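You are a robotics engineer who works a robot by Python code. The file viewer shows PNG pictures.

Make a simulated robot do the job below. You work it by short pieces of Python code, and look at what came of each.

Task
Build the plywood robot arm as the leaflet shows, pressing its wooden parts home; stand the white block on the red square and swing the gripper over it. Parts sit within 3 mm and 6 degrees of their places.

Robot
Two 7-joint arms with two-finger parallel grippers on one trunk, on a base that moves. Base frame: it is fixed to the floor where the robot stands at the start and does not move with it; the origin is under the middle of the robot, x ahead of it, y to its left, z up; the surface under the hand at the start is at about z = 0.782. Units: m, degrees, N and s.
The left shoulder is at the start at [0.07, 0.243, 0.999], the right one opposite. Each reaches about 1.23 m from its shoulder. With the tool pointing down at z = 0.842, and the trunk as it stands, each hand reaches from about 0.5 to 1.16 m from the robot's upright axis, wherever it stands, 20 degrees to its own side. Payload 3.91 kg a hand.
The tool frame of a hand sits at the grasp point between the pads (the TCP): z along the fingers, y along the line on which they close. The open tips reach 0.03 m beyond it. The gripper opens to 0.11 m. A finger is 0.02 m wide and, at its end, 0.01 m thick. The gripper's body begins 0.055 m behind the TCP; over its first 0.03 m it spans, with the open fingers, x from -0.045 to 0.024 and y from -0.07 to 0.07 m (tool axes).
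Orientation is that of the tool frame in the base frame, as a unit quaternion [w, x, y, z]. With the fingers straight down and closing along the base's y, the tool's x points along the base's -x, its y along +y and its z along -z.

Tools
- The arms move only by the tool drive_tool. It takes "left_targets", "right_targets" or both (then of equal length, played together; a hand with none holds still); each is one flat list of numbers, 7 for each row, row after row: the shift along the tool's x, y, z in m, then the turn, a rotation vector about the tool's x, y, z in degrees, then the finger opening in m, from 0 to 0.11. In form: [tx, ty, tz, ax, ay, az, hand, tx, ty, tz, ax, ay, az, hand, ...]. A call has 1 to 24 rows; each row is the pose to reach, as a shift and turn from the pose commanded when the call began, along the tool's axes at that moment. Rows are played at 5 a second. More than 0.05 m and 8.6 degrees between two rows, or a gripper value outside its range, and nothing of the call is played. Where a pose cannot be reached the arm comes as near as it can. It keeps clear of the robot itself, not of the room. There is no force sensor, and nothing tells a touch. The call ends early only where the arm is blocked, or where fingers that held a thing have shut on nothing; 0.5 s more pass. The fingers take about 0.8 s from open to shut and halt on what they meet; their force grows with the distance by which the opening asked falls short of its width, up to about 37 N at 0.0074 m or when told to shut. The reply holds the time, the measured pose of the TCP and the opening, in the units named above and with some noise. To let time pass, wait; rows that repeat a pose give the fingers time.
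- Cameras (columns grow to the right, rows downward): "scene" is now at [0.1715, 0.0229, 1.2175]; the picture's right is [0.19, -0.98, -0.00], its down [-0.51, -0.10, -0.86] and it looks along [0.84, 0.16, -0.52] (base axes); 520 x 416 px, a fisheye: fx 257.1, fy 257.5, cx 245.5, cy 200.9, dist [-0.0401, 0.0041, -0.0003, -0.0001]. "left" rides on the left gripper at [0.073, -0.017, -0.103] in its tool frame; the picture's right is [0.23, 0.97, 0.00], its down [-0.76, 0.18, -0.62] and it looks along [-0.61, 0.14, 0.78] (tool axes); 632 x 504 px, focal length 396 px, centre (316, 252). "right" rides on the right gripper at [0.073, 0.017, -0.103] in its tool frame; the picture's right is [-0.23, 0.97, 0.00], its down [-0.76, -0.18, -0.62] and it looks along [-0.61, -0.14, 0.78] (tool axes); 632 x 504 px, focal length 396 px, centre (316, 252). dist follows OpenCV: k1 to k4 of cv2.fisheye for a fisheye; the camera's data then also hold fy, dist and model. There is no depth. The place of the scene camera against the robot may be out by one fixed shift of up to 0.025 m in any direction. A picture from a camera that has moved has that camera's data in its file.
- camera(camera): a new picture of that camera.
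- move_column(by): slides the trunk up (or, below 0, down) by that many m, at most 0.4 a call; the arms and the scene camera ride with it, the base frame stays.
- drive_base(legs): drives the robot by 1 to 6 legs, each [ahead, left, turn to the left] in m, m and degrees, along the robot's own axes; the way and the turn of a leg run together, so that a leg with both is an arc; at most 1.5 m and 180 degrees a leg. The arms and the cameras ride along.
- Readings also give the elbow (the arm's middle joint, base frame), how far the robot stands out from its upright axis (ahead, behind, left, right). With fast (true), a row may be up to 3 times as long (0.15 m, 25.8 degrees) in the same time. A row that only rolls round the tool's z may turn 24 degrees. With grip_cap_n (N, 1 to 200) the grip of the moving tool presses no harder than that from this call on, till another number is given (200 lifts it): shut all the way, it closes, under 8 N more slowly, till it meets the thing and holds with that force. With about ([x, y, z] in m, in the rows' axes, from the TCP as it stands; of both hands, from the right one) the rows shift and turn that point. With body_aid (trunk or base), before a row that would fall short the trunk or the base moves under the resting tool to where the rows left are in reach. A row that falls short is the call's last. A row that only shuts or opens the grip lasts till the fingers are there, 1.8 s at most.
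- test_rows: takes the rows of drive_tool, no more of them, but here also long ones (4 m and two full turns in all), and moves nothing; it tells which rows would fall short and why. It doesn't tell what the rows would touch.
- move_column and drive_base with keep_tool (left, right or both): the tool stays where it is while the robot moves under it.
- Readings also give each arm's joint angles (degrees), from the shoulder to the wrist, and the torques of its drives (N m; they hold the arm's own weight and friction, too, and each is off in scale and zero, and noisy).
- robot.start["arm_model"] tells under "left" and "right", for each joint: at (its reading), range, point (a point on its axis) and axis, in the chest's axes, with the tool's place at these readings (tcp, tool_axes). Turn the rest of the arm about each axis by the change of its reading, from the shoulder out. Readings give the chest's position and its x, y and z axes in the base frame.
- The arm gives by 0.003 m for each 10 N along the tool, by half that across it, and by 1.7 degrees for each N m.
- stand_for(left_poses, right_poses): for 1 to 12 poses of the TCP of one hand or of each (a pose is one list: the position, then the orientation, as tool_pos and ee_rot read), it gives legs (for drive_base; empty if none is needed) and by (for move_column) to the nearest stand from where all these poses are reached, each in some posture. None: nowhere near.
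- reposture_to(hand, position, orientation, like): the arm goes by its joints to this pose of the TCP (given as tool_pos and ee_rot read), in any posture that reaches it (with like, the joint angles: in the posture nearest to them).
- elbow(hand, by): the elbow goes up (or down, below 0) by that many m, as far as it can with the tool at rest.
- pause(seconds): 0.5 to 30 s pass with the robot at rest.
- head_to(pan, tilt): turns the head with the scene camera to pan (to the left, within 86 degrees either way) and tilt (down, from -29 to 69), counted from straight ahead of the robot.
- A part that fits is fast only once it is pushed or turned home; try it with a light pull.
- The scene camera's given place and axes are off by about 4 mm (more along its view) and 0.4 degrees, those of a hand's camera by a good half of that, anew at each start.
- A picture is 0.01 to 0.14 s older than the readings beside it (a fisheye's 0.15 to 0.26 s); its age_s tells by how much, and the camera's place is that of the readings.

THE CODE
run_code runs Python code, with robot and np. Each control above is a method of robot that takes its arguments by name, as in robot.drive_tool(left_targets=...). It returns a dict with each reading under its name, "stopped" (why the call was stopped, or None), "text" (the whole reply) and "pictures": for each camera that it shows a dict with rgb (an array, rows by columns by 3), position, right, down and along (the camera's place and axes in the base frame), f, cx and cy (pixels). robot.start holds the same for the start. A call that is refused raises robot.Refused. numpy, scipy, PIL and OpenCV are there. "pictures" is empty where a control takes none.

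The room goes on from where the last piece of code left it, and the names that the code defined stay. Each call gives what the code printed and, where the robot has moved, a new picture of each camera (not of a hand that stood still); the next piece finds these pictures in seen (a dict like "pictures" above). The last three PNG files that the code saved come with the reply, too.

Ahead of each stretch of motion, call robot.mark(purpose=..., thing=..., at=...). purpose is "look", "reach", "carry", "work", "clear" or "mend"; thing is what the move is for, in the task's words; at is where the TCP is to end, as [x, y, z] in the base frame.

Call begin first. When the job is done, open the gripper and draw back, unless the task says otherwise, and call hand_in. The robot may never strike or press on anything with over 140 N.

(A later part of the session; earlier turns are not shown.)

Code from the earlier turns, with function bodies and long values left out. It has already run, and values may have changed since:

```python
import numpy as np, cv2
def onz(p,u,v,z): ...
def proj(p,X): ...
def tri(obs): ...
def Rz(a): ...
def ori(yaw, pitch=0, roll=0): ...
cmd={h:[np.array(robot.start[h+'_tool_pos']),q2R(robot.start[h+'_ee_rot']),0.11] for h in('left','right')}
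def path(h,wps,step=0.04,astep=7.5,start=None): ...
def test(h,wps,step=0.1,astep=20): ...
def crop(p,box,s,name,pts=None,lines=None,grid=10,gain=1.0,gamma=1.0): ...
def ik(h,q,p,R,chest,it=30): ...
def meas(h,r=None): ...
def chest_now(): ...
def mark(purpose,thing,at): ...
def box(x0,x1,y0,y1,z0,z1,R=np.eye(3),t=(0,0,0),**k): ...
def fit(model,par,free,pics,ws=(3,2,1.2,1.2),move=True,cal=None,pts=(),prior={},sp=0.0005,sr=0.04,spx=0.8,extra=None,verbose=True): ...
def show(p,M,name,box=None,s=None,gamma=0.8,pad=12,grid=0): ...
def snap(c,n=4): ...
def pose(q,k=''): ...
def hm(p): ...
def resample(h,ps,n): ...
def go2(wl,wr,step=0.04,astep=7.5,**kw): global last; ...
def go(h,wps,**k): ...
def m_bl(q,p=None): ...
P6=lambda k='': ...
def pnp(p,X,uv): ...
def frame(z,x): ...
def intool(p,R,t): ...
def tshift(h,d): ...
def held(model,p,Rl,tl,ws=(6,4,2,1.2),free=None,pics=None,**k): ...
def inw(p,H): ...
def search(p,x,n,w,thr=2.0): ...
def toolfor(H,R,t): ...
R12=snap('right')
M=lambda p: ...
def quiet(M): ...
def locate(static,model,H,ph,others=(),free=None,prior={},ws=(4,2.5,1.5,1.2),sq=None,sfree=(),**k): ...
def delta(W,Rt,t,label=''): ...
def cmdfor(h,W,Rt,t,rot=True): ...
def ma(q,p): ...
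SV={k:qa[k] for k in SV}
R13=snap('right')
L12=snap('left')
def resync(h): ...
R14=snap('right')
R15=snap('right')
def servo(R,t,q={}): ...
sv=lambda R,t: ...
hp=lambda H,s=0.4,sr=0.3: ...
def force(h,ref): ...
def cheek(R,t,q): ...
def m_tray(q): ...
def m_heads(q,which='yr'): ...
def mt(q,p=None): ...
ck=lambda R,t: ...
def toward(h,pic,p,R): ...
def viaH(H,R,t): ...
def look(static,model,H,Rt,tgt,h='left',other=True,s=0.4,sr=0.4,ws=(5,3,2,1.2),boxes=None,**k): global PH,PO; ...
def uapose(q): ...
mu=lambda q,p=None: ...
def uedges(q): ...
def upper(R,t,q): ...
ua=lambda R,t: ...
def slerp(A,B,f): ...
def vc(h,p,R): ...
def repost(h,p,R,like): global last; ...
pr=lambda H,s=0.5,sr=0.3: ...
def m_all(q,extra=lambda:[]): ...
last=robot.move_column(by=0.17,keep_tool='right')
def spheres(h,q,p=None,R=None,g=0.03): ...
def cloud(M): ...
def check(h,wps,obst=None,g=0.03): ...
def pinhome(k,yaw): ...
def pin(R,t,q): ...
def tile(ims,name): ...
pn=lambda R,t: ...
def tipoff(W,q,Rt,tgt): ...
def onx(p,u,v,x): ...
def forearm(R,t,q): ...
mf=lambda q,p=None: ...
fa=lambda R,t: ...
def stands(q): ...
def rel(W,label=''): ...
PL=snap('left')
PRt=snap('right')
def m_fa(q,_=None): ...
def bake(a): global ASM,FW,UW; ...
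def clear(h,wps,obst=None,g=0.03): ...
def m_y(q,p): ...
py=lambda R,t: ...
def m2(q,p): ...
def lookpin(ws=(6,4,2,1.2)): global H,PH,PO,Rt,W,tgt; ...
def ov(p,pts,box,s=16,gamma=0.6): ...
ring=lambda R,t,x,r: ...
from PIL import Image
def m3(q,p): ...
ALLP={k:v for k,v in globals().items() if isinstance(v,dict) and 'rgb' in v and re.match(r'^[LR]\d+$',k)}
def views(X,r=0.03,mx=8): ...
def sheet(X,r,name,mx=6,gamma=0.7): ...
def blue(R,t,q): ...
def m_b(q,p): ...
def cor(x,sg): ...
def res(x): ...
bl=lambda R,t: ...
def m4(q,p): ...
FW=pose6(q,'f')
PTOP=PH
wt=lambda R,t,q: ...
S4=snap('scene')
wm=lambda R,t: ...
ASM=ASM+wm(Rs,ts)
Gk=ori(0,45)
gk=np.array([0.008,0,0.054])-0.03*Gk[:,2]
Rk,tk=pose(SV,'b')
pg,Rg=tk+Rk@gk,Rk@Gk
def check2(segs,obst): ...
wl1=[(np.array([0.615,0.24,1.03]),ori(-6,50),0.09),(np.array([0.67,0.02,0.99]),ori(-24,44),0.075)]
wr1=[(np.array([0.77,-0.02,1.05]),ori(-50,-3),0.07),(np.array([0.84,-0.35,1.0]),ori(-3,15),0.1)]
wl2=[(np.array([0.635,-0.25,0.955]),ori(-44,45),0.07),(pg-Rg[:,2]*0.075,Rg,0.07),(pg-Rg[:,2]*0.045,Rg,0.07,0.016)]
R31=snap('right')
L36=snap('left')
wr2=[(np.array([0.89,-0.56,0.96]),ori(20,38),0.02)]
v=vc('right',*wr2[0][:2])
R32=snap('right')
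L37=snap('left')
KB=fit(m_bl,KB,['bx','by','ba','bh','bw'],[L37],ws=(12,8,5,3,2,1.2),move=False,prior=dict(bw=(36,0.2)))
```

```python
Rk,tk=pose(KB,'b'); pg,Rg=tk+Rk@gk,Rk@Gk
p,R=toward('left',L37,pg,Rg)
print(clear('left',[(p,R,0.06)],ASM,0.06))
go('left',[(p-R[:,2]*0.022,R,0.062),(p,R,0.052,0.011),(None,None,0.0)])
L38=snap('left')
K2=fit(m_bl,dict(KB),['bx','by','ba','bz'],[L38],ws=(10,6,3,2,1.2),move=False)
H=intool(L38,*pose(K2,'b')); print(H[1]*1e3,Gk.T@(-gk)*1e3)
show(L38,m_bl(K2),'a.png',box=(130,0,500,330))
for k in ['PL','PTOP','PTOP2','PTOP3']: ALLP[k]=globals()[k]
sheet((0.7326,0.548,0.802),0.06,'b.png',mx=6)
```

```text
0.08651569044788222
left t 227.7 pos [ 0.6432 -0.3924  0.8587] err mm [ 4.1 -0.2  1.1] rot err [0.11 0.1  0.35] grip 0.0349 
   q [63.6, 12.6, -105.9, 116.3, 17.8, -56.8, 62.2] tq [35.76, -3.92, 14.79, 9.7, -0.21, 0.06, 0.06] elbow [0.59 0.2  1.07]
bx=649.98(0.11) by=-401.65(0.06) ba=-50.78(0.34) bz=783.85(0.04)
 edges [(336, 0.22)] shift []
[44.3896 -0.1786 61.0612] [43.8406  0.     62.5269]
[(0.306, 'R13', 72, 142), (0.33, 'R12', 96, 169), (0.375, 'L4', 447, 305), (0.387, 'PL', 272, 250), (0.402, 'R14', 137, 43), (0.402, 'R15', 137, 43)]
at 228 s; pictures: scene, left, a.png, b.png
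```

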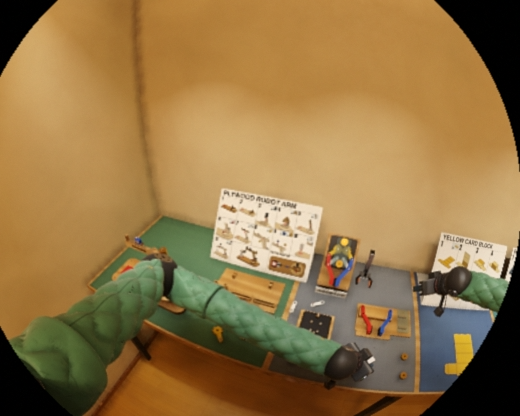

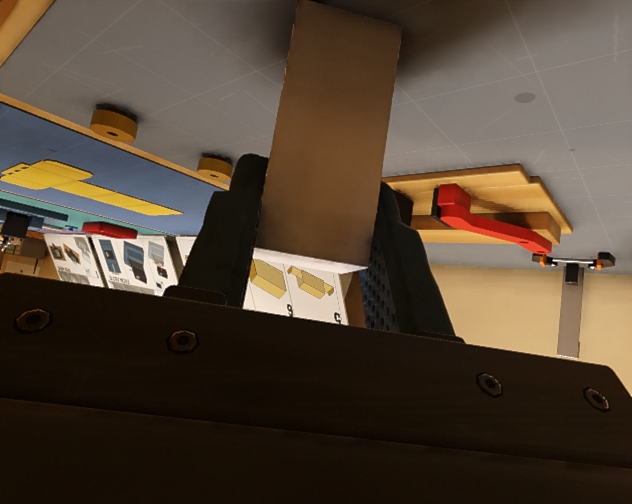

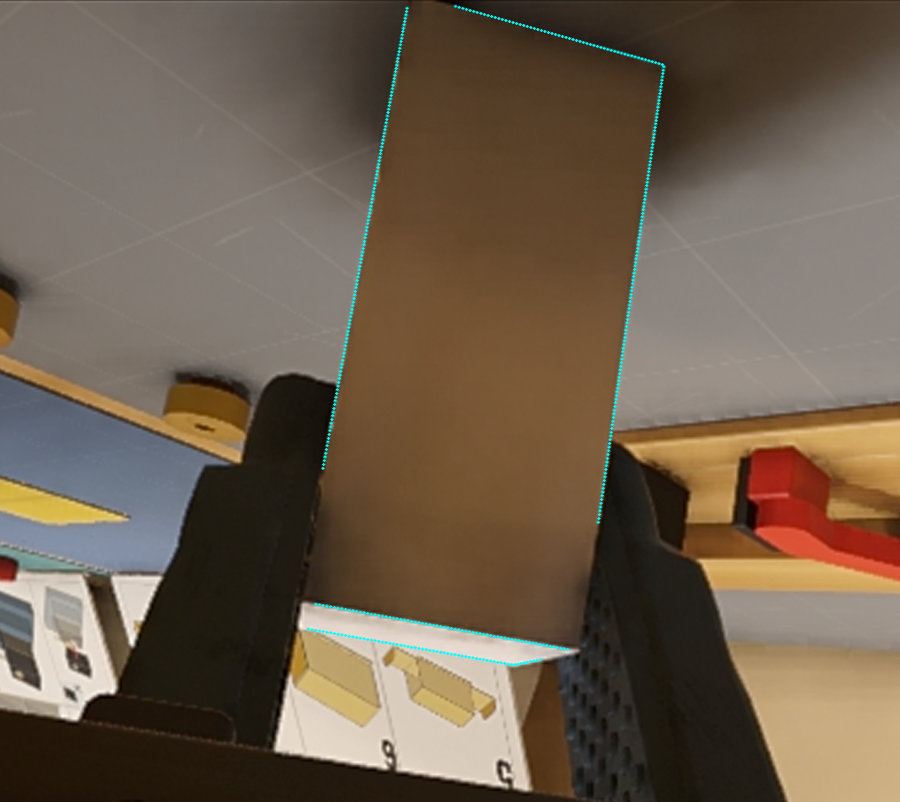

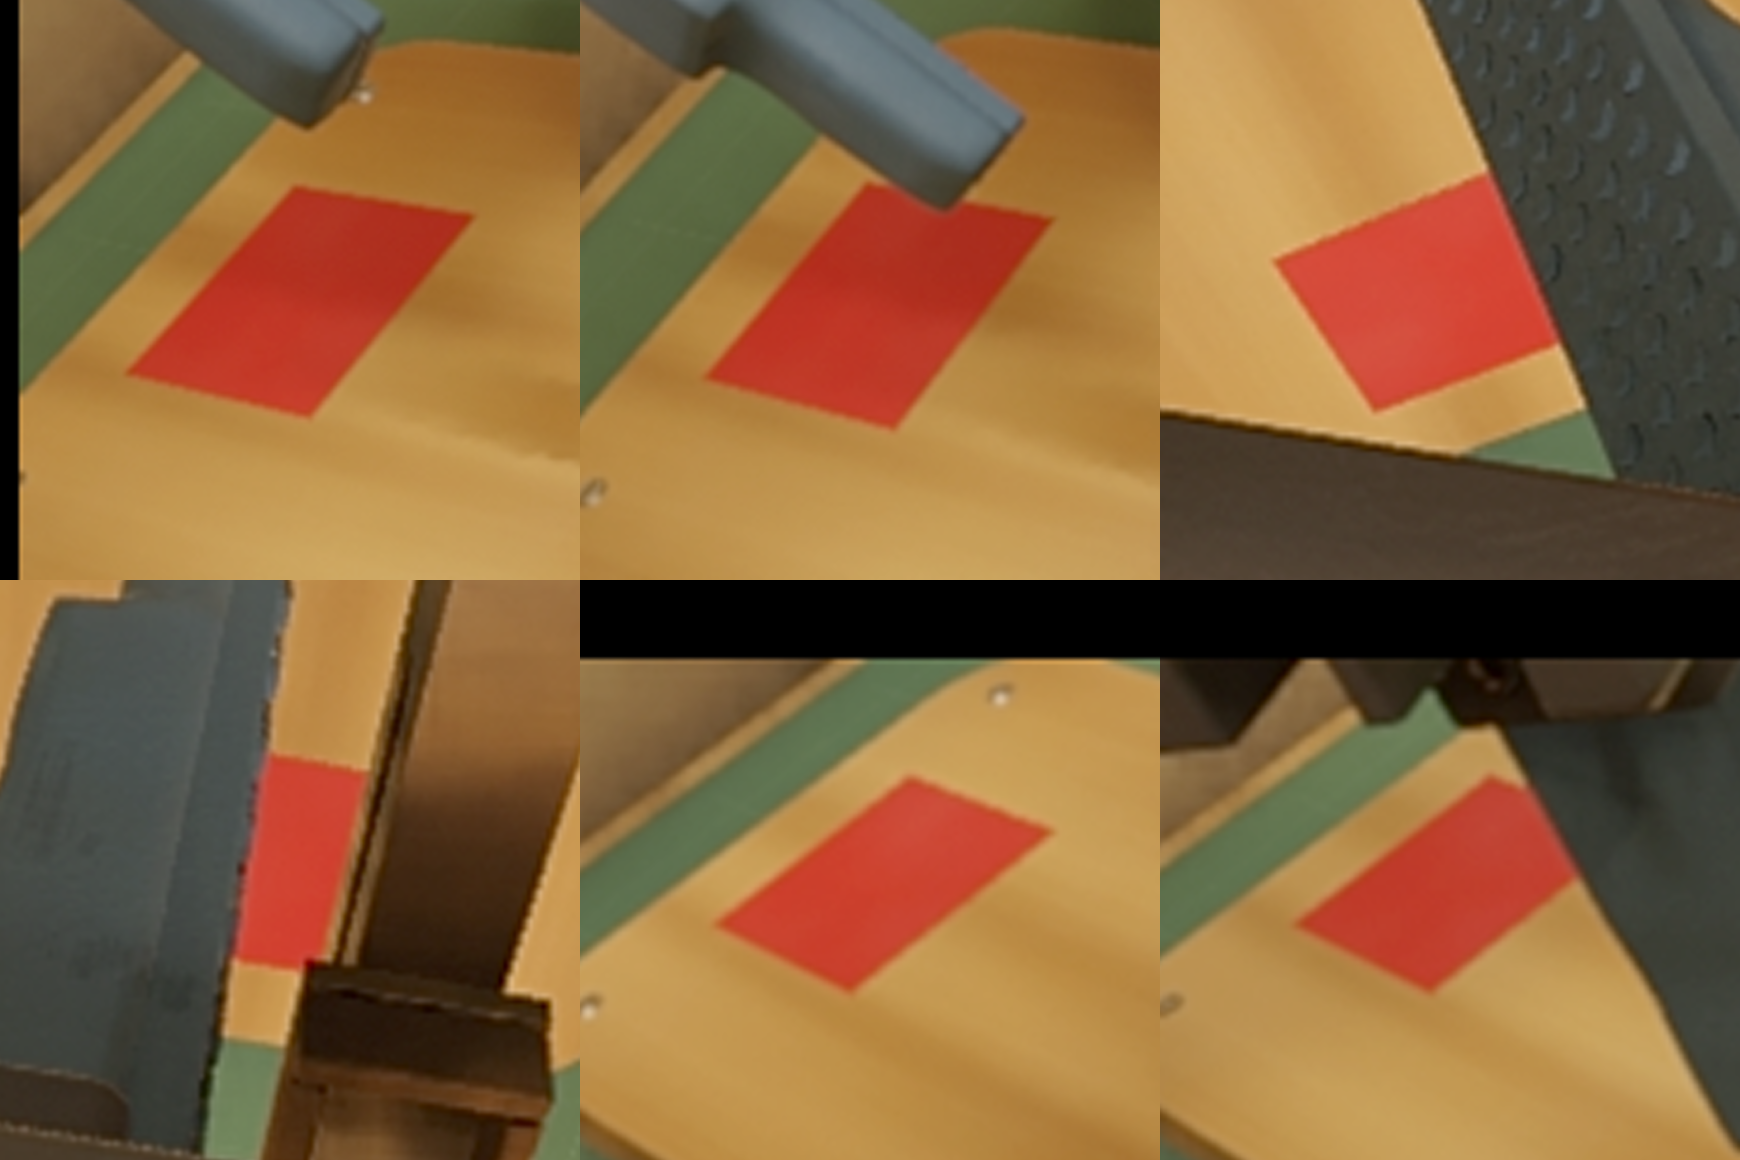

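```python
def m_sq(q,p=None):
    R,t=pose(q,'r'); return [box(-q['rw'],q['rw'],-q['rw'],q['rw'],-0.02,0,R,t)]
RS=dict(rx=732.6,ry=548,rz=802,ra=-0.1,rw=24)
c=[onz(R14,137-59+(u-580)/4.915-.5,43-59+(v-580)/4.915-.5,0.802) for u,v in [(912,776),(1055,831),(850,994),(714,924)]]; print(np.array(c))
RS.update(rx=np.mean(c,0)[0]*1e3,ry=np.mean(c,0)[1]*1e3,rw=np.linalg.norm(c[0]-c[3])*500)
fo=quiet(fa(*FW))
RS=fit(lambda q,p:m_sq(q)+fo,RS,['rx','ry','rz','ra','rw'],[R13,R12,R14,PRt,PL,PTOP],ws=(5,3,2,1.2),move=False)
tile([show(p,m_sq(RS)+fo,None,s=4) for p in (R13,R14,PRt,PL,PTOP)],'a.png')
kb=lambda R,t:[box(-18,18,-18,18,0,82.2,R,t)]
Rs,ts=pose(RS,'r'); ps,Rps=toolfor(H,Rs,ts); c,R0=cmd['left'][:2]
wp=[(c+[0,0,0.025],None,0.0,0.013),(c+[0,0.015,0.085],None,0.0),(np.array([0.645,-0.25,0.98]),ori(-42,45),0.0),(np.array([0.66,0.02,0.975]),ori(-24,45),0.0),(np.array([0.615,0.22,0.95]),ori(-8,45),0.0),(np.array([0.615,0.42,0.935]),Rps,0.0),(np.array([0.65,0.53,0.92]),Rps,0.0),(ps+[-0.03,0,0.025],Rps,0.0,0.025),(ps+[-0.003,0,0.012],Rps,0.0,0.015),(ps,Rps,0.0)]
print(ps); check('left',wp,g=0.036)
C=cloud(ASM)
print([round(float(min(np.linalg.norm(C-(p+R@(H[1]+H[0]@[0,0,z])),axis=1).min() for z in (0,0.04,0.08))-0.026),3) for p,R,_ in path('left',wp)])
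```

```text
[[0.7594 0.5717 0.802 ]
 [0.7593 0.5182 0.802 ]
 [0.7043 0.518  0.802 ]
 [0.705  0.5725 0.802 ]]
rx=732.86(0.10) ry=547.37(0.16) rz=801.01(0.10) ra=-0.01(0.16) rw=27.50(0.05)
 edges [(232, 0.24), (190, 0.17), (162, 0.15), (118, 0.24), (18, 0.68), (52, 0.2)] shift []
[0.7213 0.5475 0.8756]
q [  65.   13. -105.  118.   20.  -57.   62.] e 0.000 elbow [0.6  0.21 1.09] other 0.211 finger cam | model 0.089 fore
q [  69.   14. -103.  123.   25.  -60.   62.] e 0.000 elbow [0.61 0.22 1.13] other 0.198 finger cam | model 0.089 fore
q [  72.   28. -101.  132.   25.  -62.   65.] e 0.000 elbow [0.56 0.34 1.16] other 0.212 finger cam | model 0.094 fore
q [  72.   59. -101.  137.   23.  -52.   65.] e 0.000 elbow [0.35 0.52 1.22] other 0.303 finger body | model 0.154 fore
q [  69.   80. -102.  136.   19.  -42.   68.] e 0.000 elbow [0.16 0.57 1.27] other 0.535 finger body | model 0.096 finger
q [  71.   91. -102.  122.   32.  -27.   55.] e 0.000 elbow [0.07 0.57 1.31] other 0.725 body body | model 0.075 finger
q [  71.   89. -102.  107.   56.  -18.   30.] e 0.000 elbow [0.08 0.57 1.3 ] other 0.906 body body | model 0.081 finger
q [  71.   84. -102.  101.   61.  -17.   26.] e 0.000 elbow [0.13 0.57 1.29] other 0.989 body body | model 0.055 body
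q [  71.   81. -102.   97.   61.  -16.   26.] e 0.000 elbow [0.15 0.57 1.28] other 0.99 body body | model 0.032 body
q [  70.   80. -102.   96.   60.  -15.   28.] e 0.000 elbow [0.16 0.57 1.27] other 0.991 body body | model 0.034 body
every row is in reach
[0.622, 0.622, 0.614, 0.608, 0.576, 0.545, 0.514, 0.484, 0.445, 0.406, 0.368, 0.33, 0.291, 0.253, 0.216, 0.185, 0.154, 0.126, 0.099, 0.075, 0.056, 0.038, 0.027, 0.024, 0.029, 0.042, 0.062, 0.072, 0.064, 0.067, 0.064, 0.068, 0.07, 0.074, 0.083]
at 228 s; pictures: scene, a.png
```

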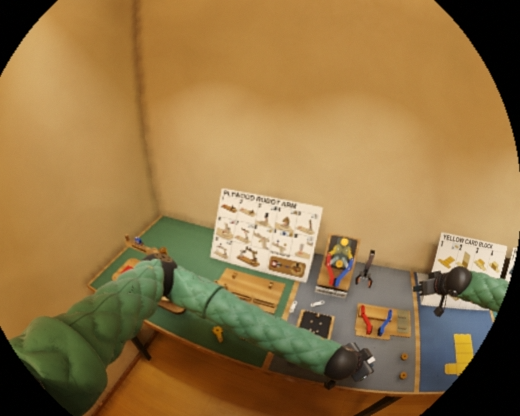

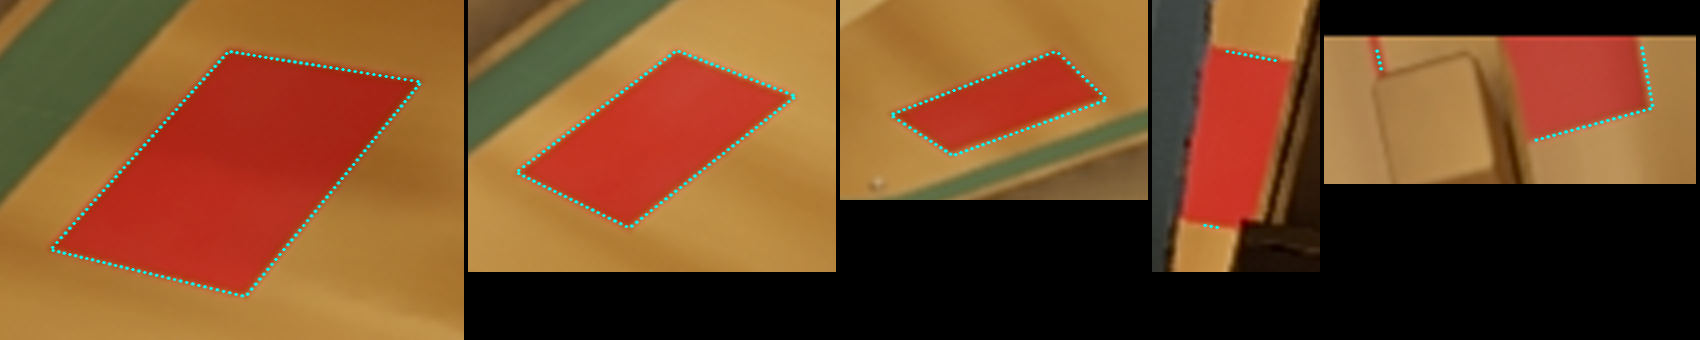

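```python
wp[4]=(np.array([0.61,0.22,0.96]),ori(-8,45),0.0); wp[5]=(np.array([0.61,0.42,0.945]),Rps,0.0)
mark('carry','white block',ps)
go('left',wp[:-2]+[(ps+[-0.006,0,0.008],Rps,0.0,0.015)])
L39=snap('left'); L39['loose']=3
H2,W,q=locate(m_sq(RS)+ASM,kb,H,L39,prior=hp(H,0.3,0.3),ws=(10,6,3,2,1.2)); delta(W,Rs,ts)
show(L39,m_sq(RS)+ASM+kb(*W),'a.png',box=(0,0,520,330))
tq0=last['left_joint torques']
```

```text
left t 236.1 pos [0.7146 0.5456 0.8826] err mm [-0.6 -1.9 -1. ] rot err [0.14 0.28 0.09] grip 0.0349 
   q [71.0, 81.8, -101.7, 99.3, 57.4, -17.3, 29.8] tq [22.41, 14.79, 17.03, 2.38, 0.27, 0.3, -0.03] elbow [0.15 0.58 1.27]
hx=44.44(0.05) hy=-0.32(0.08) hz=60.83(0.07) hrx=0.13(0.17) hry=-0.15(0.09) hrz=0.08(0.16)
 edges [(493, 0.14)] shift [[3.6, 0.1, -0.7]]
 off mm [-3.39 -1.3   7.09] deg [0.11 0.07 0.  ]
at 236 s; pictures: scene, left, a.png
```

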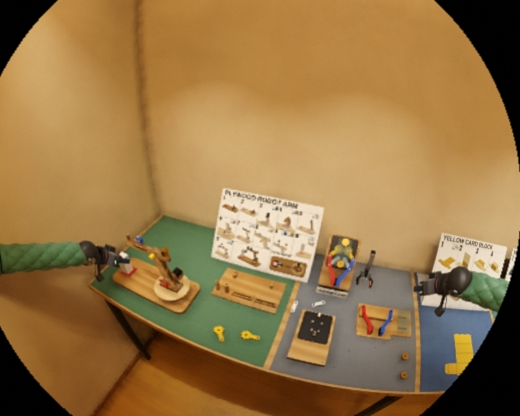

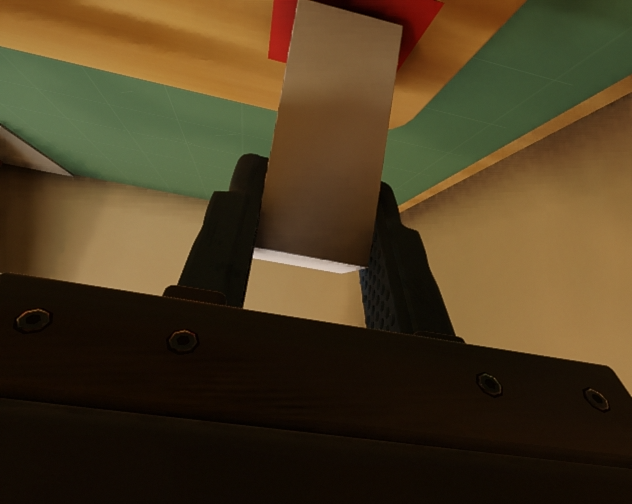

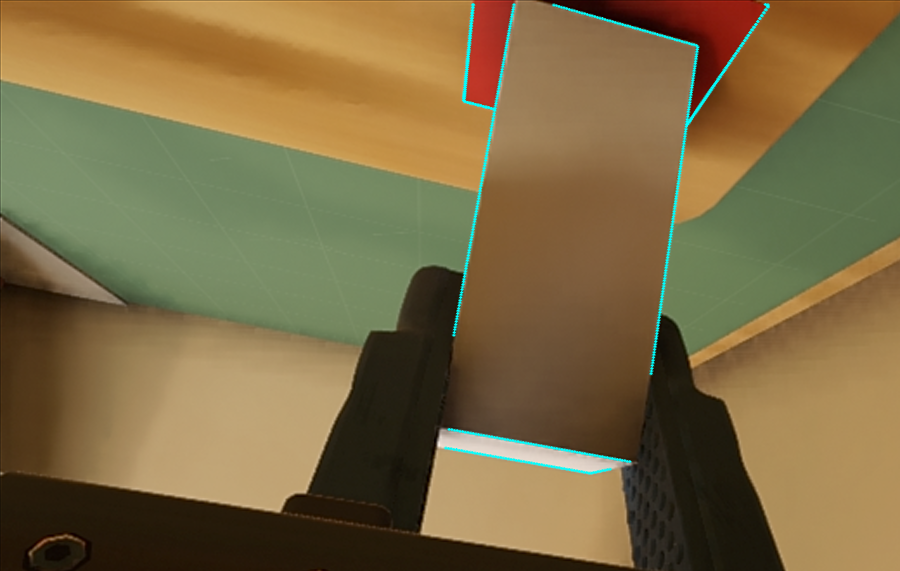

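```python
H=H2
def lookb():
    global W
    out=[]
    for i in range(3):
        p=snap('left'); p['loose']=2
        _,W,q=locate(lambda q:m_sq(q),kb,H,p,prior={**hp(H,0.1,0.1),'rw':(27.5,0.1)},ws=(10,6,3,2,1.2),sq=RS,sfree=['rw']); out.append(W[1])
    W=(W[0],np.mean(out,0)); delta(W,Rs,ts); show(p,m_sq(RS)+kb(*W),'a.png',box=(230,0,470,130))
lookb()
p,R=cmdfor('left',W,Rs,ts,rot=False)
go('left',[(p+[0,0,0.005],R,0.0,0.003),(p+[0,0,-0.001],R,0.0,0.0015)])
print(force('left',tq0)); lookb()
```

```text
hx=44.44(0.04) hy=-0.33(0.04) hz=60.82(0.06) hrx=0.01(0.07) hry=-0.01(0.07) hrz=0.01(0.08) rw=27.65(0.09)
 edges [(492, 0.15)] shift [[2.9, 0.0, -0.1]]
hx=44.44(0.04) hy=-0.33(0.04) hz=60.82(0.06) hrx=0.01(0.07) hry=-0.01(0.07) hrz=0.01(0.08) rw=27.65(0.09)
 edges [(493, 0.15)] shift [[2.9, 0.0, -0.1]]
hx=44.44(0.04) hy=-0.33(0.04) hz=60.82(0.06) hrx=0.01(0.07) hry=-0.01(0.07) hrz=0.01(0.08) rw=27.65(0.09)
 edges [(495, 0.14)] shift [[2.9, 0.0, -0.1]]
 off mm [-4.17 -1.42  7.66] deg [ 0.1   0.06 -0.03]
left t 237.6 pos [0.7207 0.5491 0.8758] err mm [1.2 0.2 0.8] rot err [0.29 0.22 0.07] grip 0.0349 
   q [70.3, 80.9, -101.7, 98.0, 57.4, -16.6, 29.9] tq [21.96, 13.16, 16.12, 2.04, 0.2, 0.18, 0.1] elbow [0.15 0.57 1.27]
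[-2.7 -0.4  3.3]
hx=44.33(0.06) hy=-0.31(0.04) hz=60.91(0.07) hrx=0.03(0.08) hry=-0.01(0.07) hrz=0.03(0.08) rw=27.62(0.09)
 edges [(498, 0.13)] shift [[1.9, -0.8, -1.0]]
hx=44.33(0.06) hy=-0.31(0.04) hz=60.91(0.07) hrx=0.03(0.08) hry=-0.01(0.07) hrz=0.03(0.08) rw=27.62(0.09)
 edges [(496, 0.13)] shift [[1.9, -0.8, -1.0]]
hx=44.33(0.06) hy=-0.31(0.04) hz=60.91(0.07) hrx=0.03(0.08) hry=-0.01(0.07) hrz=0.03(0.08) rw=27.62(0.09)
 edges [(496, 0.13)] shift [[1.9, -0.8, -1.0]]
 off mm [ 0.78  1.22 -0.65] deg [ 0.19  0.02 -0.06]
at 238 s; pictures: scene, left, a.png
```

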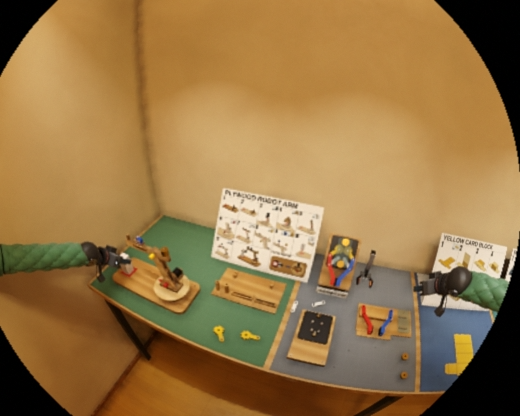

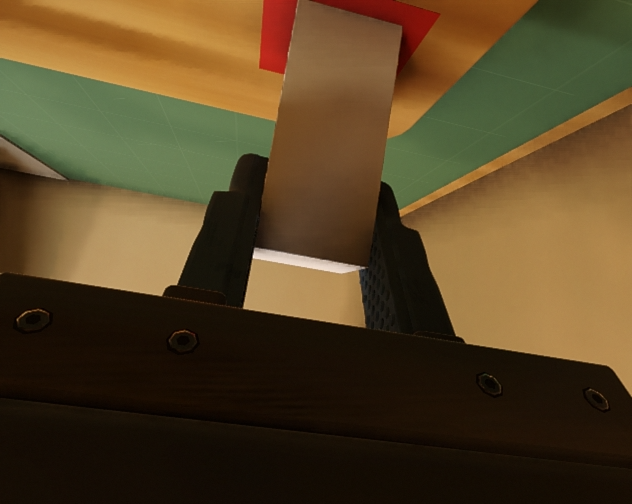

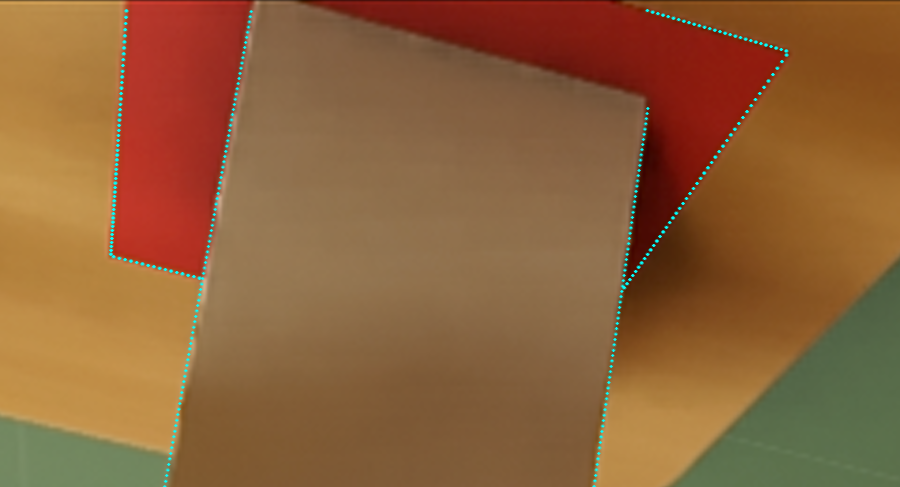

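```python
c,R=cmd['left'][:2]; c=c+[-0.0003,-0.0003,0.0005]
pe=np.array([0.635,0.53,0.935]); mark('clear','white block',pe)
go('left',[(c,None,0.058),(c-R[:,2]*0.03,None,0.064,0.015),(c+[-0.055,0,0.045],None,0.064),(pe,None,0.06)])
L40=snap('left')
q=fit(lambda q,p:m_sq(RS)+ASM+kb(*pose(q,'b')),dict(bx=733.5,by=548.5,bz=800.7,ba=0),['bx','by','ba'],[L40],ws=(8,5,3,2,1.2)); WK=pose(q,'b'); delta(WK,Rs,ts)
show(L40,m_sq(RS)+ASM+kb(*WK),'a.png',box=(0,0,520,330))
for k in ['R31','R32','L37','L38']: ALLP[k]=globals()[k]
tile([crop(R32,(385,55,510,245),5,None,gamma=0.55),crop(R31,(275,175,375,325),6,None,gamma=0.55),crop(L37,(500,215,590,335),7,None,gamma=0.55)],'b.png')
```

```text
left t 240.6 pos [0.6356 0.5265 0.9329] err mm [ 0.6 -3.5 -2.1] rot err [-0.05  0.25  0.02] grip 0.0601 
   q [70.7, 91.7, -99.8, 110.7, 55.9, -20.0, 30.3] tq [15.46, 15.23, 16.57, 3.03, 0.04, 0.35, 0.1] elbow [0.06 0.57 1.31]
bx=735.36(0.25) by=548.93(0.09) ba=-0.19(0.15)
 edges [(583, 0.16)] shift [[0.8, -0.2, 0.7]]
 off mm [ 2.51  1.56 -0.31] deg [ 0.    0.   -0.18]
at 241 s; pictures: scene, left, a.png, b.png
```

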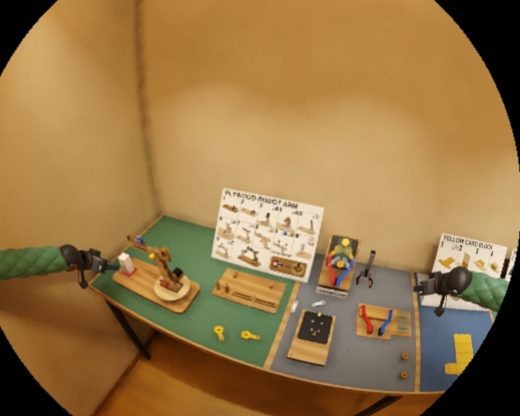

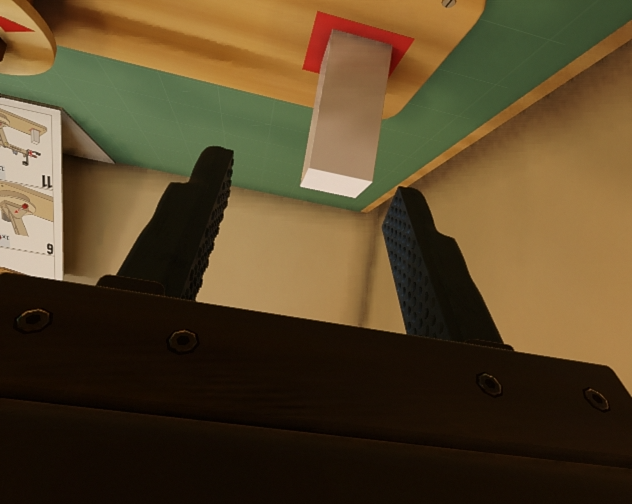

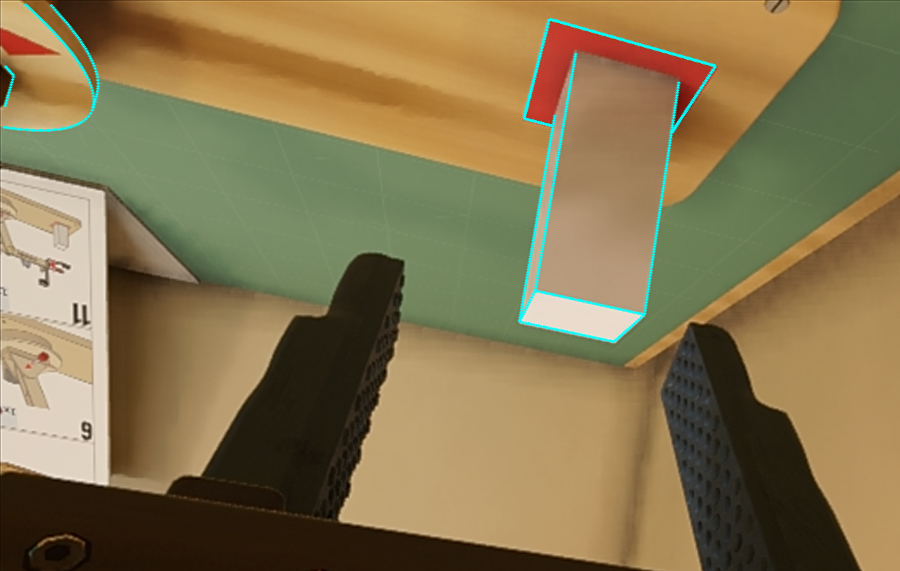

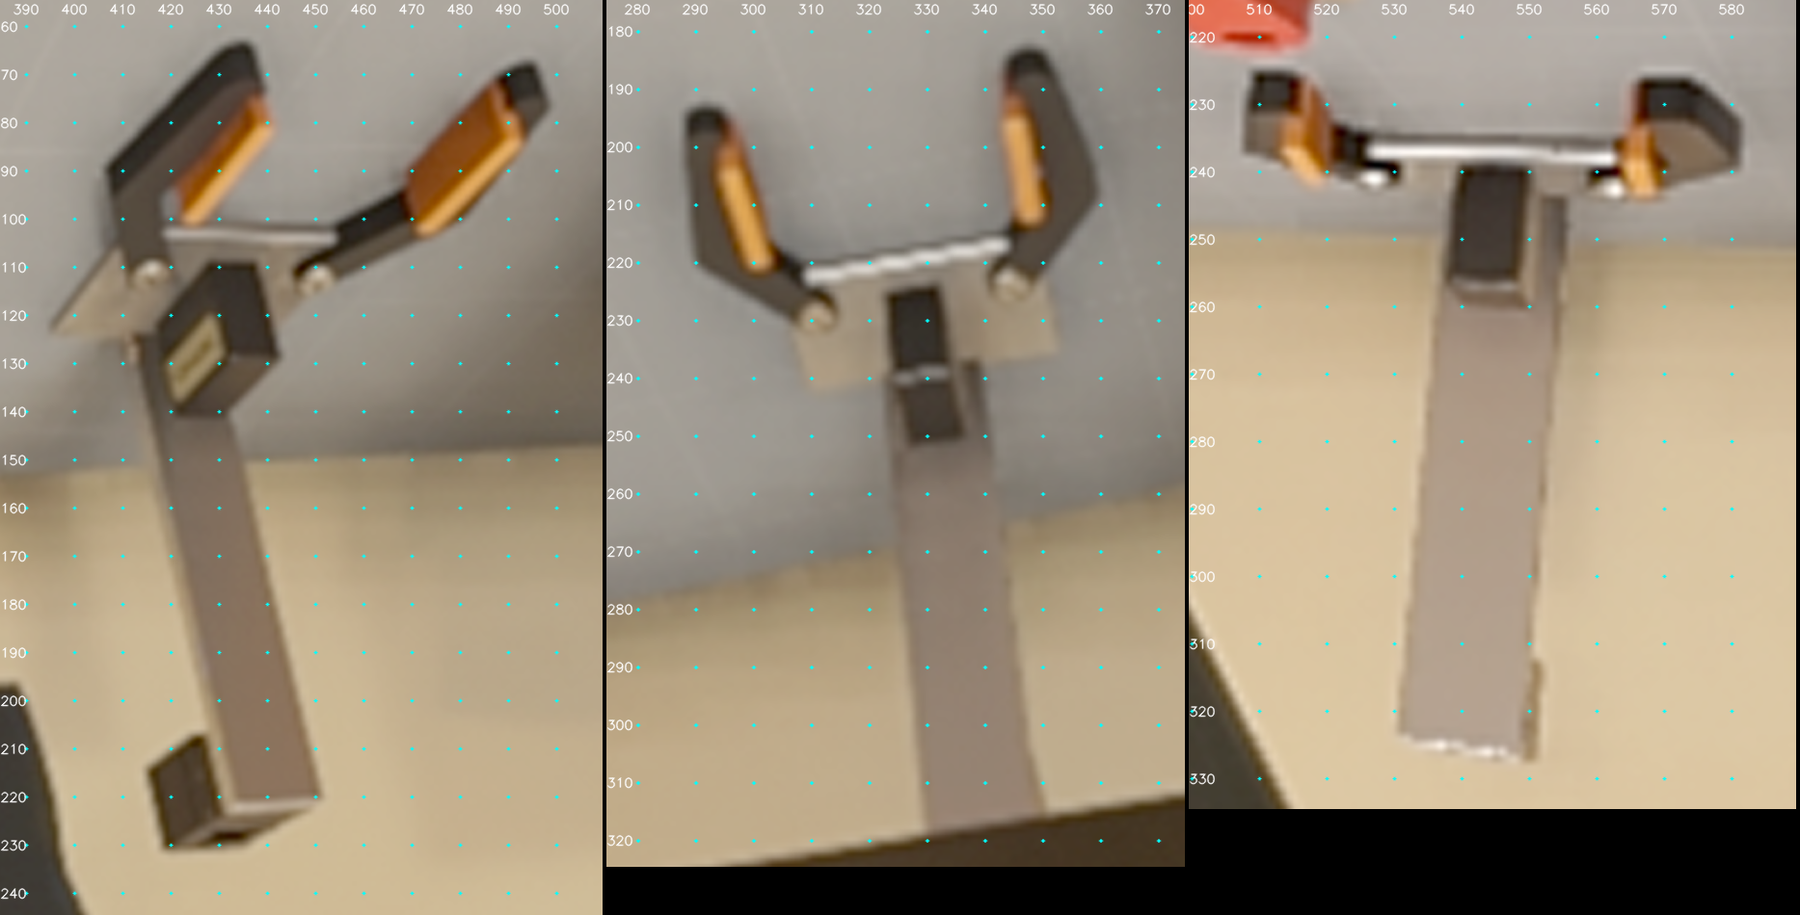

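```python
def m5(q,p):
    return m_sq(q)+[box(-q['w'],q['w'],-q['w'],q['w'],0.05,q['h'],Rz(q['ba']),np.array([q['bx'],q['by'],q['rz']])*1e-3)]
q=fit(m5,dict(RS,bx=734,by=548.7,ba=0,w=18,h=82),['bx','by','ba','w','h','rx','ry','rw'],[L40],ws=(3,2,1.2,1.2),move=False)
print(q['bx']-q['rx'],q['by']-q['ry']); WK=(Rz(q['ba']),ts+np.array([q['bx']-q['rx'],q['by']-q['ry'],0])*1e-3)
show(L40,m5(q,0),'a.png')
pts={'hangR':[(R32,432,221),(L37,530.7,323.5)],'hangL':[(R32,451.3,220),(L37,548.5,326.3)],
'plateFR':[(R32,419,103.5),(R31,309,222.7),(L37,526.5,237)],'plateBR':[(R32,395,123.5),(R31,308.3,242.5)],
'screwR':[(R32,416,111.3),(R31,311,229.5),(L37,527,241.3)],'screwL':[(R32,450,112.8),(R31,344.8,223.7),(L37,562.5,243)],
'srvTR':[(R32,432.7,128.7),(R31,324.5,240.3),(L37,538.5,257)],'srvTL':[(R32,442.5,128.7),(R31,333.7,238.7),(L37,548.3,257.3)],
'tipR':[(R32,435.5,63.5),(R31,291.5,193),(L37,512,225)],'tipL':[(R32,494,67.5),(R31,347.5,183),(L37,570,226)]}
for k,v in pts.items(): X,r=tri(v); print(k,X,np.abs(r).max())
print([(k,onz(R32,u,v,tri(pts['hangR'])[0][2])) for k,u,v in [('sockBR',418.7,231),('sockBL',436,230)]])
```

```text
bx=733.17(0.16) by=548.56(0.05) ba=-0.08(0.15) w=17.88(0.04) h=82.70(0.10) rx=733.31(0.08) ry=547.76(0.05) rw=27.97(0.05)
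 edges [(552, 0.16)] shift []
-0.13783840019993931 0.7998419958425984
hangR [ 1.1001 -0.4     0.8905] 1.1
hangL [ 1.1002 -0.3801  0.891 ] 1.0
plateFR [ 1.0657 -0.4058  0.7863] 0.5
plateBR [ 1.1004 -0.4163  0.7845] 0.3
screwR [ 1.0731 -0.4062  0.7899] 0.6
screwL [ 1.0771 -0.3684  0.7897] 1.1
srvTR [ 1.0744 -0.3924  0.8085] 1.2
srvTL [ 1.0751 -0.382   0.8084] 1.1
tipR [ 1.0193 -0.4113  0.7825] 0.7
tipL [ 1.0245 -0.3539  0.7822] 1.1
[('sockBR', array([ 1.1259, -0.4026,  0.8905])), ('sockBL', array([ 1.1279, -0.3826,  0.8905]))]
at 241 s; pictures: a.png
```

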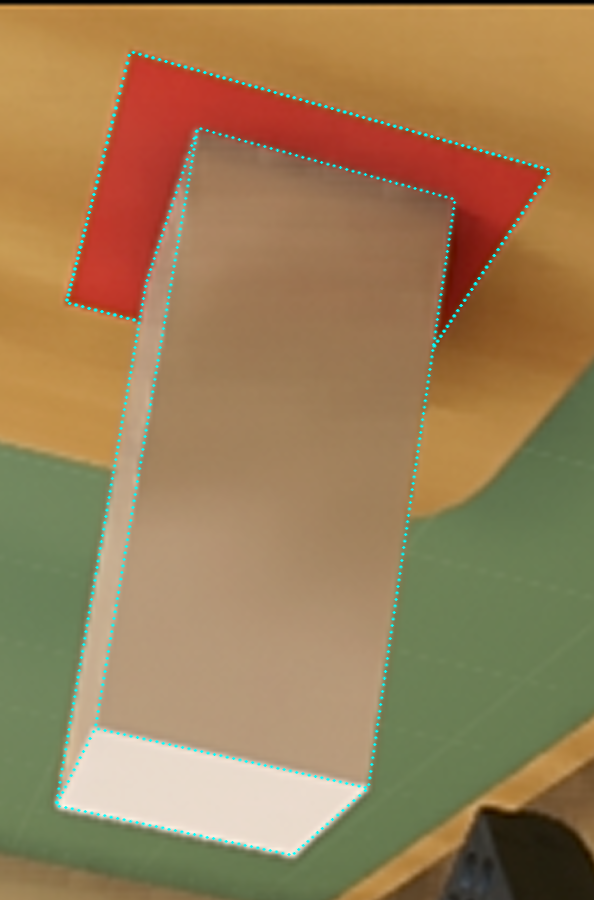

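```python
print('wall',[onz(L40,u,v,0.782) for u,v in [(372,211),(631,76)]])
print('back',[onz(R32,u,v,0.782) for u,v in [(180,162),(520,146)]])
print('top left',tri([(L36,241,274),(S4,329,233)]))
print('screw R',tri([(R31,399,145),(L37,623.5,260),(L36,142,135)]))
print('screw L',tri([(R31,541.5,108.5),(L36,215,134.5)]))
def ony(p,u,v,y):
    X=onx(p,u,v,2.0); c=p['position']; return c+(X-c)*(y-c[1])/(X[1]-c[1])
print([ony(R32,u,v,-0.322) for u,v in [(563,280),(517,100),(610,38)]],ony(S4,360,238,-0.322))
tile([crop(L36,(110,80,270,290),4,None,gamma=0.6),crop(R32,(490,0,632,290),3,None,gamma=0.6),crop(R32,(408,198,458,238),14,None,gamma=0.45)],'a.png')
```

```text
wall [array([1.149 , 0.6949, 0.782 ]), array([0.7097, 0.7215, 0.782 ])]
back [array([ 1.163 , -0.6315,  0.782 ]), array([ 1.1622, -0.2254,  0.782 ])]
top left (array([ 1.0469, -0.1798,  0.9816]), [array([-1.1, -0.9]), array([-0.3, -0.4])])
screw R (array([ 0.9519, -0.3024,  0.832 ]), [array([0.2, 1.1]), array([0.5, 0.3]), array([-0.5, -0.8])])
screw L (array([ 0.9518, -0.1987,  0.8292]), [array([-0.8, -1. ]), array([0.4, 0.7])])
[array([ 1.0542, -0.322 ,  0.9644]), array([ 1.0452, -0.322 ,  0.799 ]), array([ 0.9548, -0.322 ,  0.8159])] [ 1.1706 -0.322   0.8973]
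at 241 s; pictures: a.png
```

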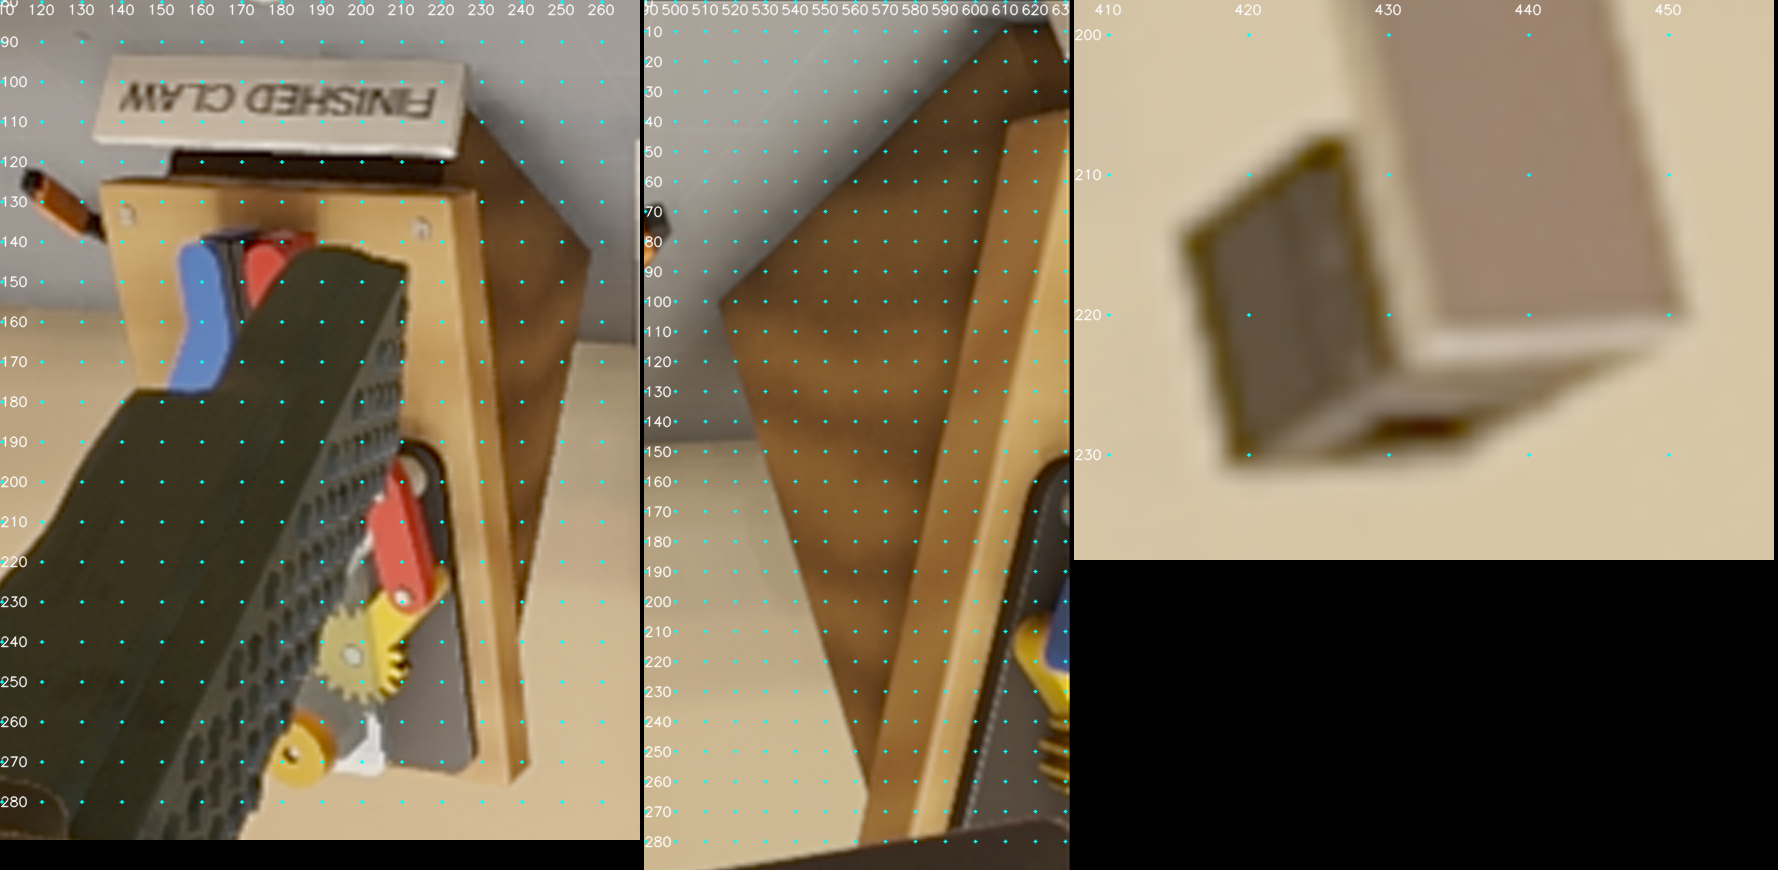

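```python
p=L40
def toolpt(p,u,v,ax,val):
    c=p['tR'].T@(p['position']-p['tp']); d=p['tR'].T@(p['along']+p['right']*(u-p['cx'])/p['f']+p['down']*(v-p['cy'])/p['f']); return c+d*(val-c[ax])/d[ax]
for u,v in [(610,365),(0,272),(632,395),(0,399),(632,489)]: print(u,v,toolpt(p,u,v,2,-0.055),toolpt(p,u,v,0,0.024))
print({k:v for k,v in last.items() if k not in('pictures','text')})
# board edge from two views
def plane(p,a,b):
    r=lambda u,v:p['along']+p['right']*(u-p['cx'])/p['f']+p['down']*(v-p['cy'])/p['f']; n=np.cross(r(*a),r(*b)); return n/np.linalg.norm(n),p['position']
pl=[plane(R31,(385,137),(420,303)),plane(R32,(626,40),(581,277)),plane(L37,(610,250),(609,360))]
for z in (0.83,0.9,0.98):
    A=np.array([n[:2] for n,c in pl]); b=np.array([n@c-n[2]*z for n,c in pl]); x=np.linalg.lstsq(A,b,rcond=None)[0]; print(z,x,A@x-b)
Image.fromarray(np.hstack([(255*(R15['rgb']/255.)**0.6).astype(np.uint8),(255*(L12['rgb']/255.)**0.6).astype(np.uint8),(255*(R13['rgb']/255.)**0.6).astype(np.uint8)])).save('a.png')
```

```text
610 365 [ 0.0212  0.0565 -0.055 ] [ 0.024   0.0526 -0.0575]
0 272 [ 0.0209 -0.0559 -0.055 ] [ 0.024  -0.0536 -0.0578]
632 395 [ 0.0129  0.0686 -0.055 ] [ 0.024   0.0529 -0.0638]
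0 399 [-0.0188 -0.0651 -0.055 ] [ 0.024  -0.0426 -0.0772]
632 489 [-0.0305  0.1047 -0.055 ] [ 0.024   0.0409 -0.0801]
{'stopped': None, 't': 240.6, 'left_tool_pos': [0.5046, 0.6533, 0.9327], 'left_ee_rot': [0.376, -0.106, 0.92, 0.042], 'left_grip_width': 0.0601, 'left_joint angles': [70.7, 91.7, -99.8, 110.7, 55.9, -20.0, 30.3], 'left_joint torques': [15.46, 15.23, 16.57, 3.03, 0.04, 0.35, 0.1], 'left_elbow': [-0.0683, 0.5723, 1.3057], 'right_tool_pos': [0.9897, -0.352, 0.9572], 'right_ee_rot': [0.313, -0.266, 0.907, 0.091], 'right_grip_width': 0.0203, 'right_joint angles': [72.4, 80.8, -95.3, 117.8, -132.1, 40.7, -133.3], 'right_joint torques': [25.79, 12.01, 17.38, 3.93, -0.49, -0.35, 0.36], 'right_elbow': [0.6357, -0.8183, 1.281], "left joints allow a turn about the tool's z of": [200.0, -140.0], 'trunk travel left (down, up)': [-0.765, 0.175], 'robot x, y, heading': [0.16, -0.1821, 23.6], 'stands out': [0.723, 0.27, 0.861, 0.854], 'chest position': [0.1694, -0.1813, 1.3191], 'chest axes': [[0.9183, 0.3959, -0.0056], [-0.3959, 0.9183, -0.0006], [0.0049, 0.0028, 1.0]], 'head pan, tilt': [11.0, 30.7]}
0.83 [ 0.9598 -0.312 ] [ 0.0008 -0.0001 -0.0008]
0.9 [ 1.0046 -0.3121] [ 0.0004 -0.0001 -0.0003]
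0.98 [ 1.0558 -0.3123] [-0.0002  0.      0.0002]
at 241 s; pictures: a.png
```

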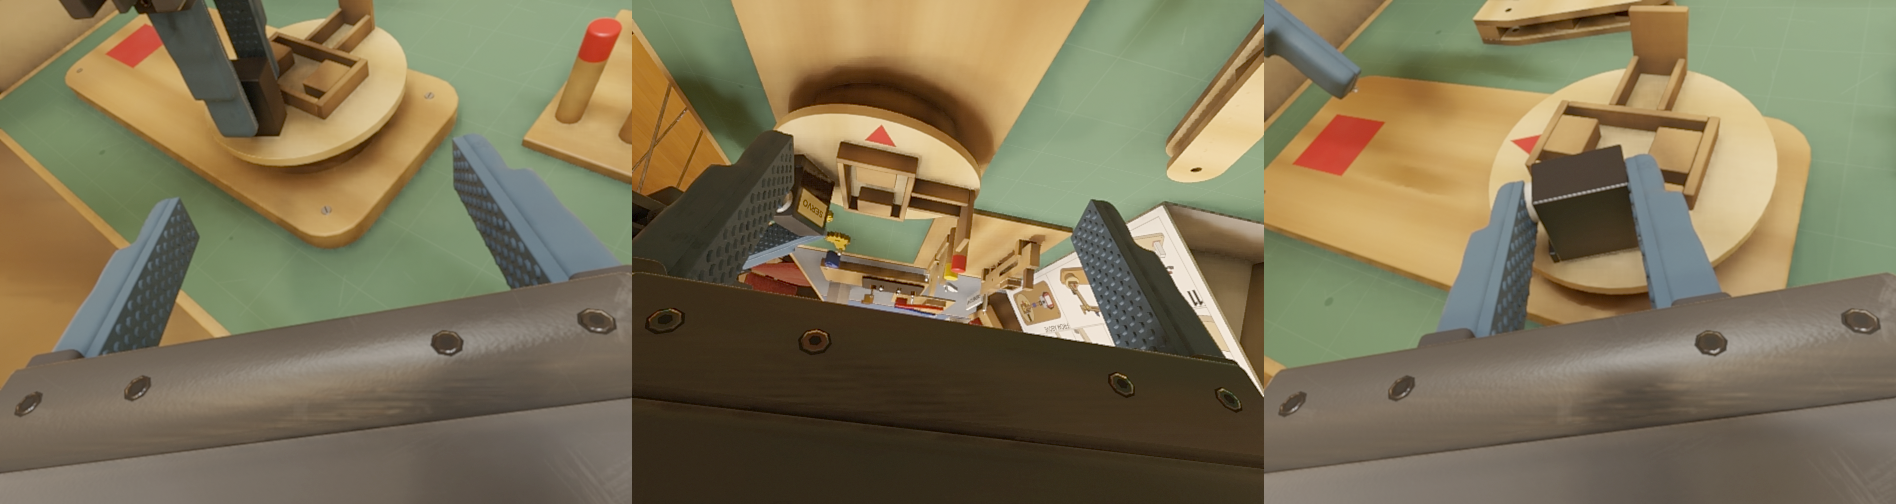

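```python
ks=['R16','R17','R18','R19','R20','R21','R22','R23','R24']
ims=[(255*(ALLP[k]['rgb'][:360]/255.)**0.55).astype(np.uint8) for k in ks]
Image.fromarray(np.vstack([np.hstack(ims[i:i+3]) for i in (0,3,6)])).save('a.png')
S5=snap('scene')
def body(h,w=57):
    p,R=meas(h); return [box(-45,24,-w,w,-85,-55,R,p)]
tile([crop(S5,(415,255,490,325),10,None,gamma=0.5,grid=0),show(S5,body('right'),None,box=(415,255,490,325),s=10,gamma=0.5)],'b.png')
```

```text
at 241 s; pictures: a.png, b.png
```

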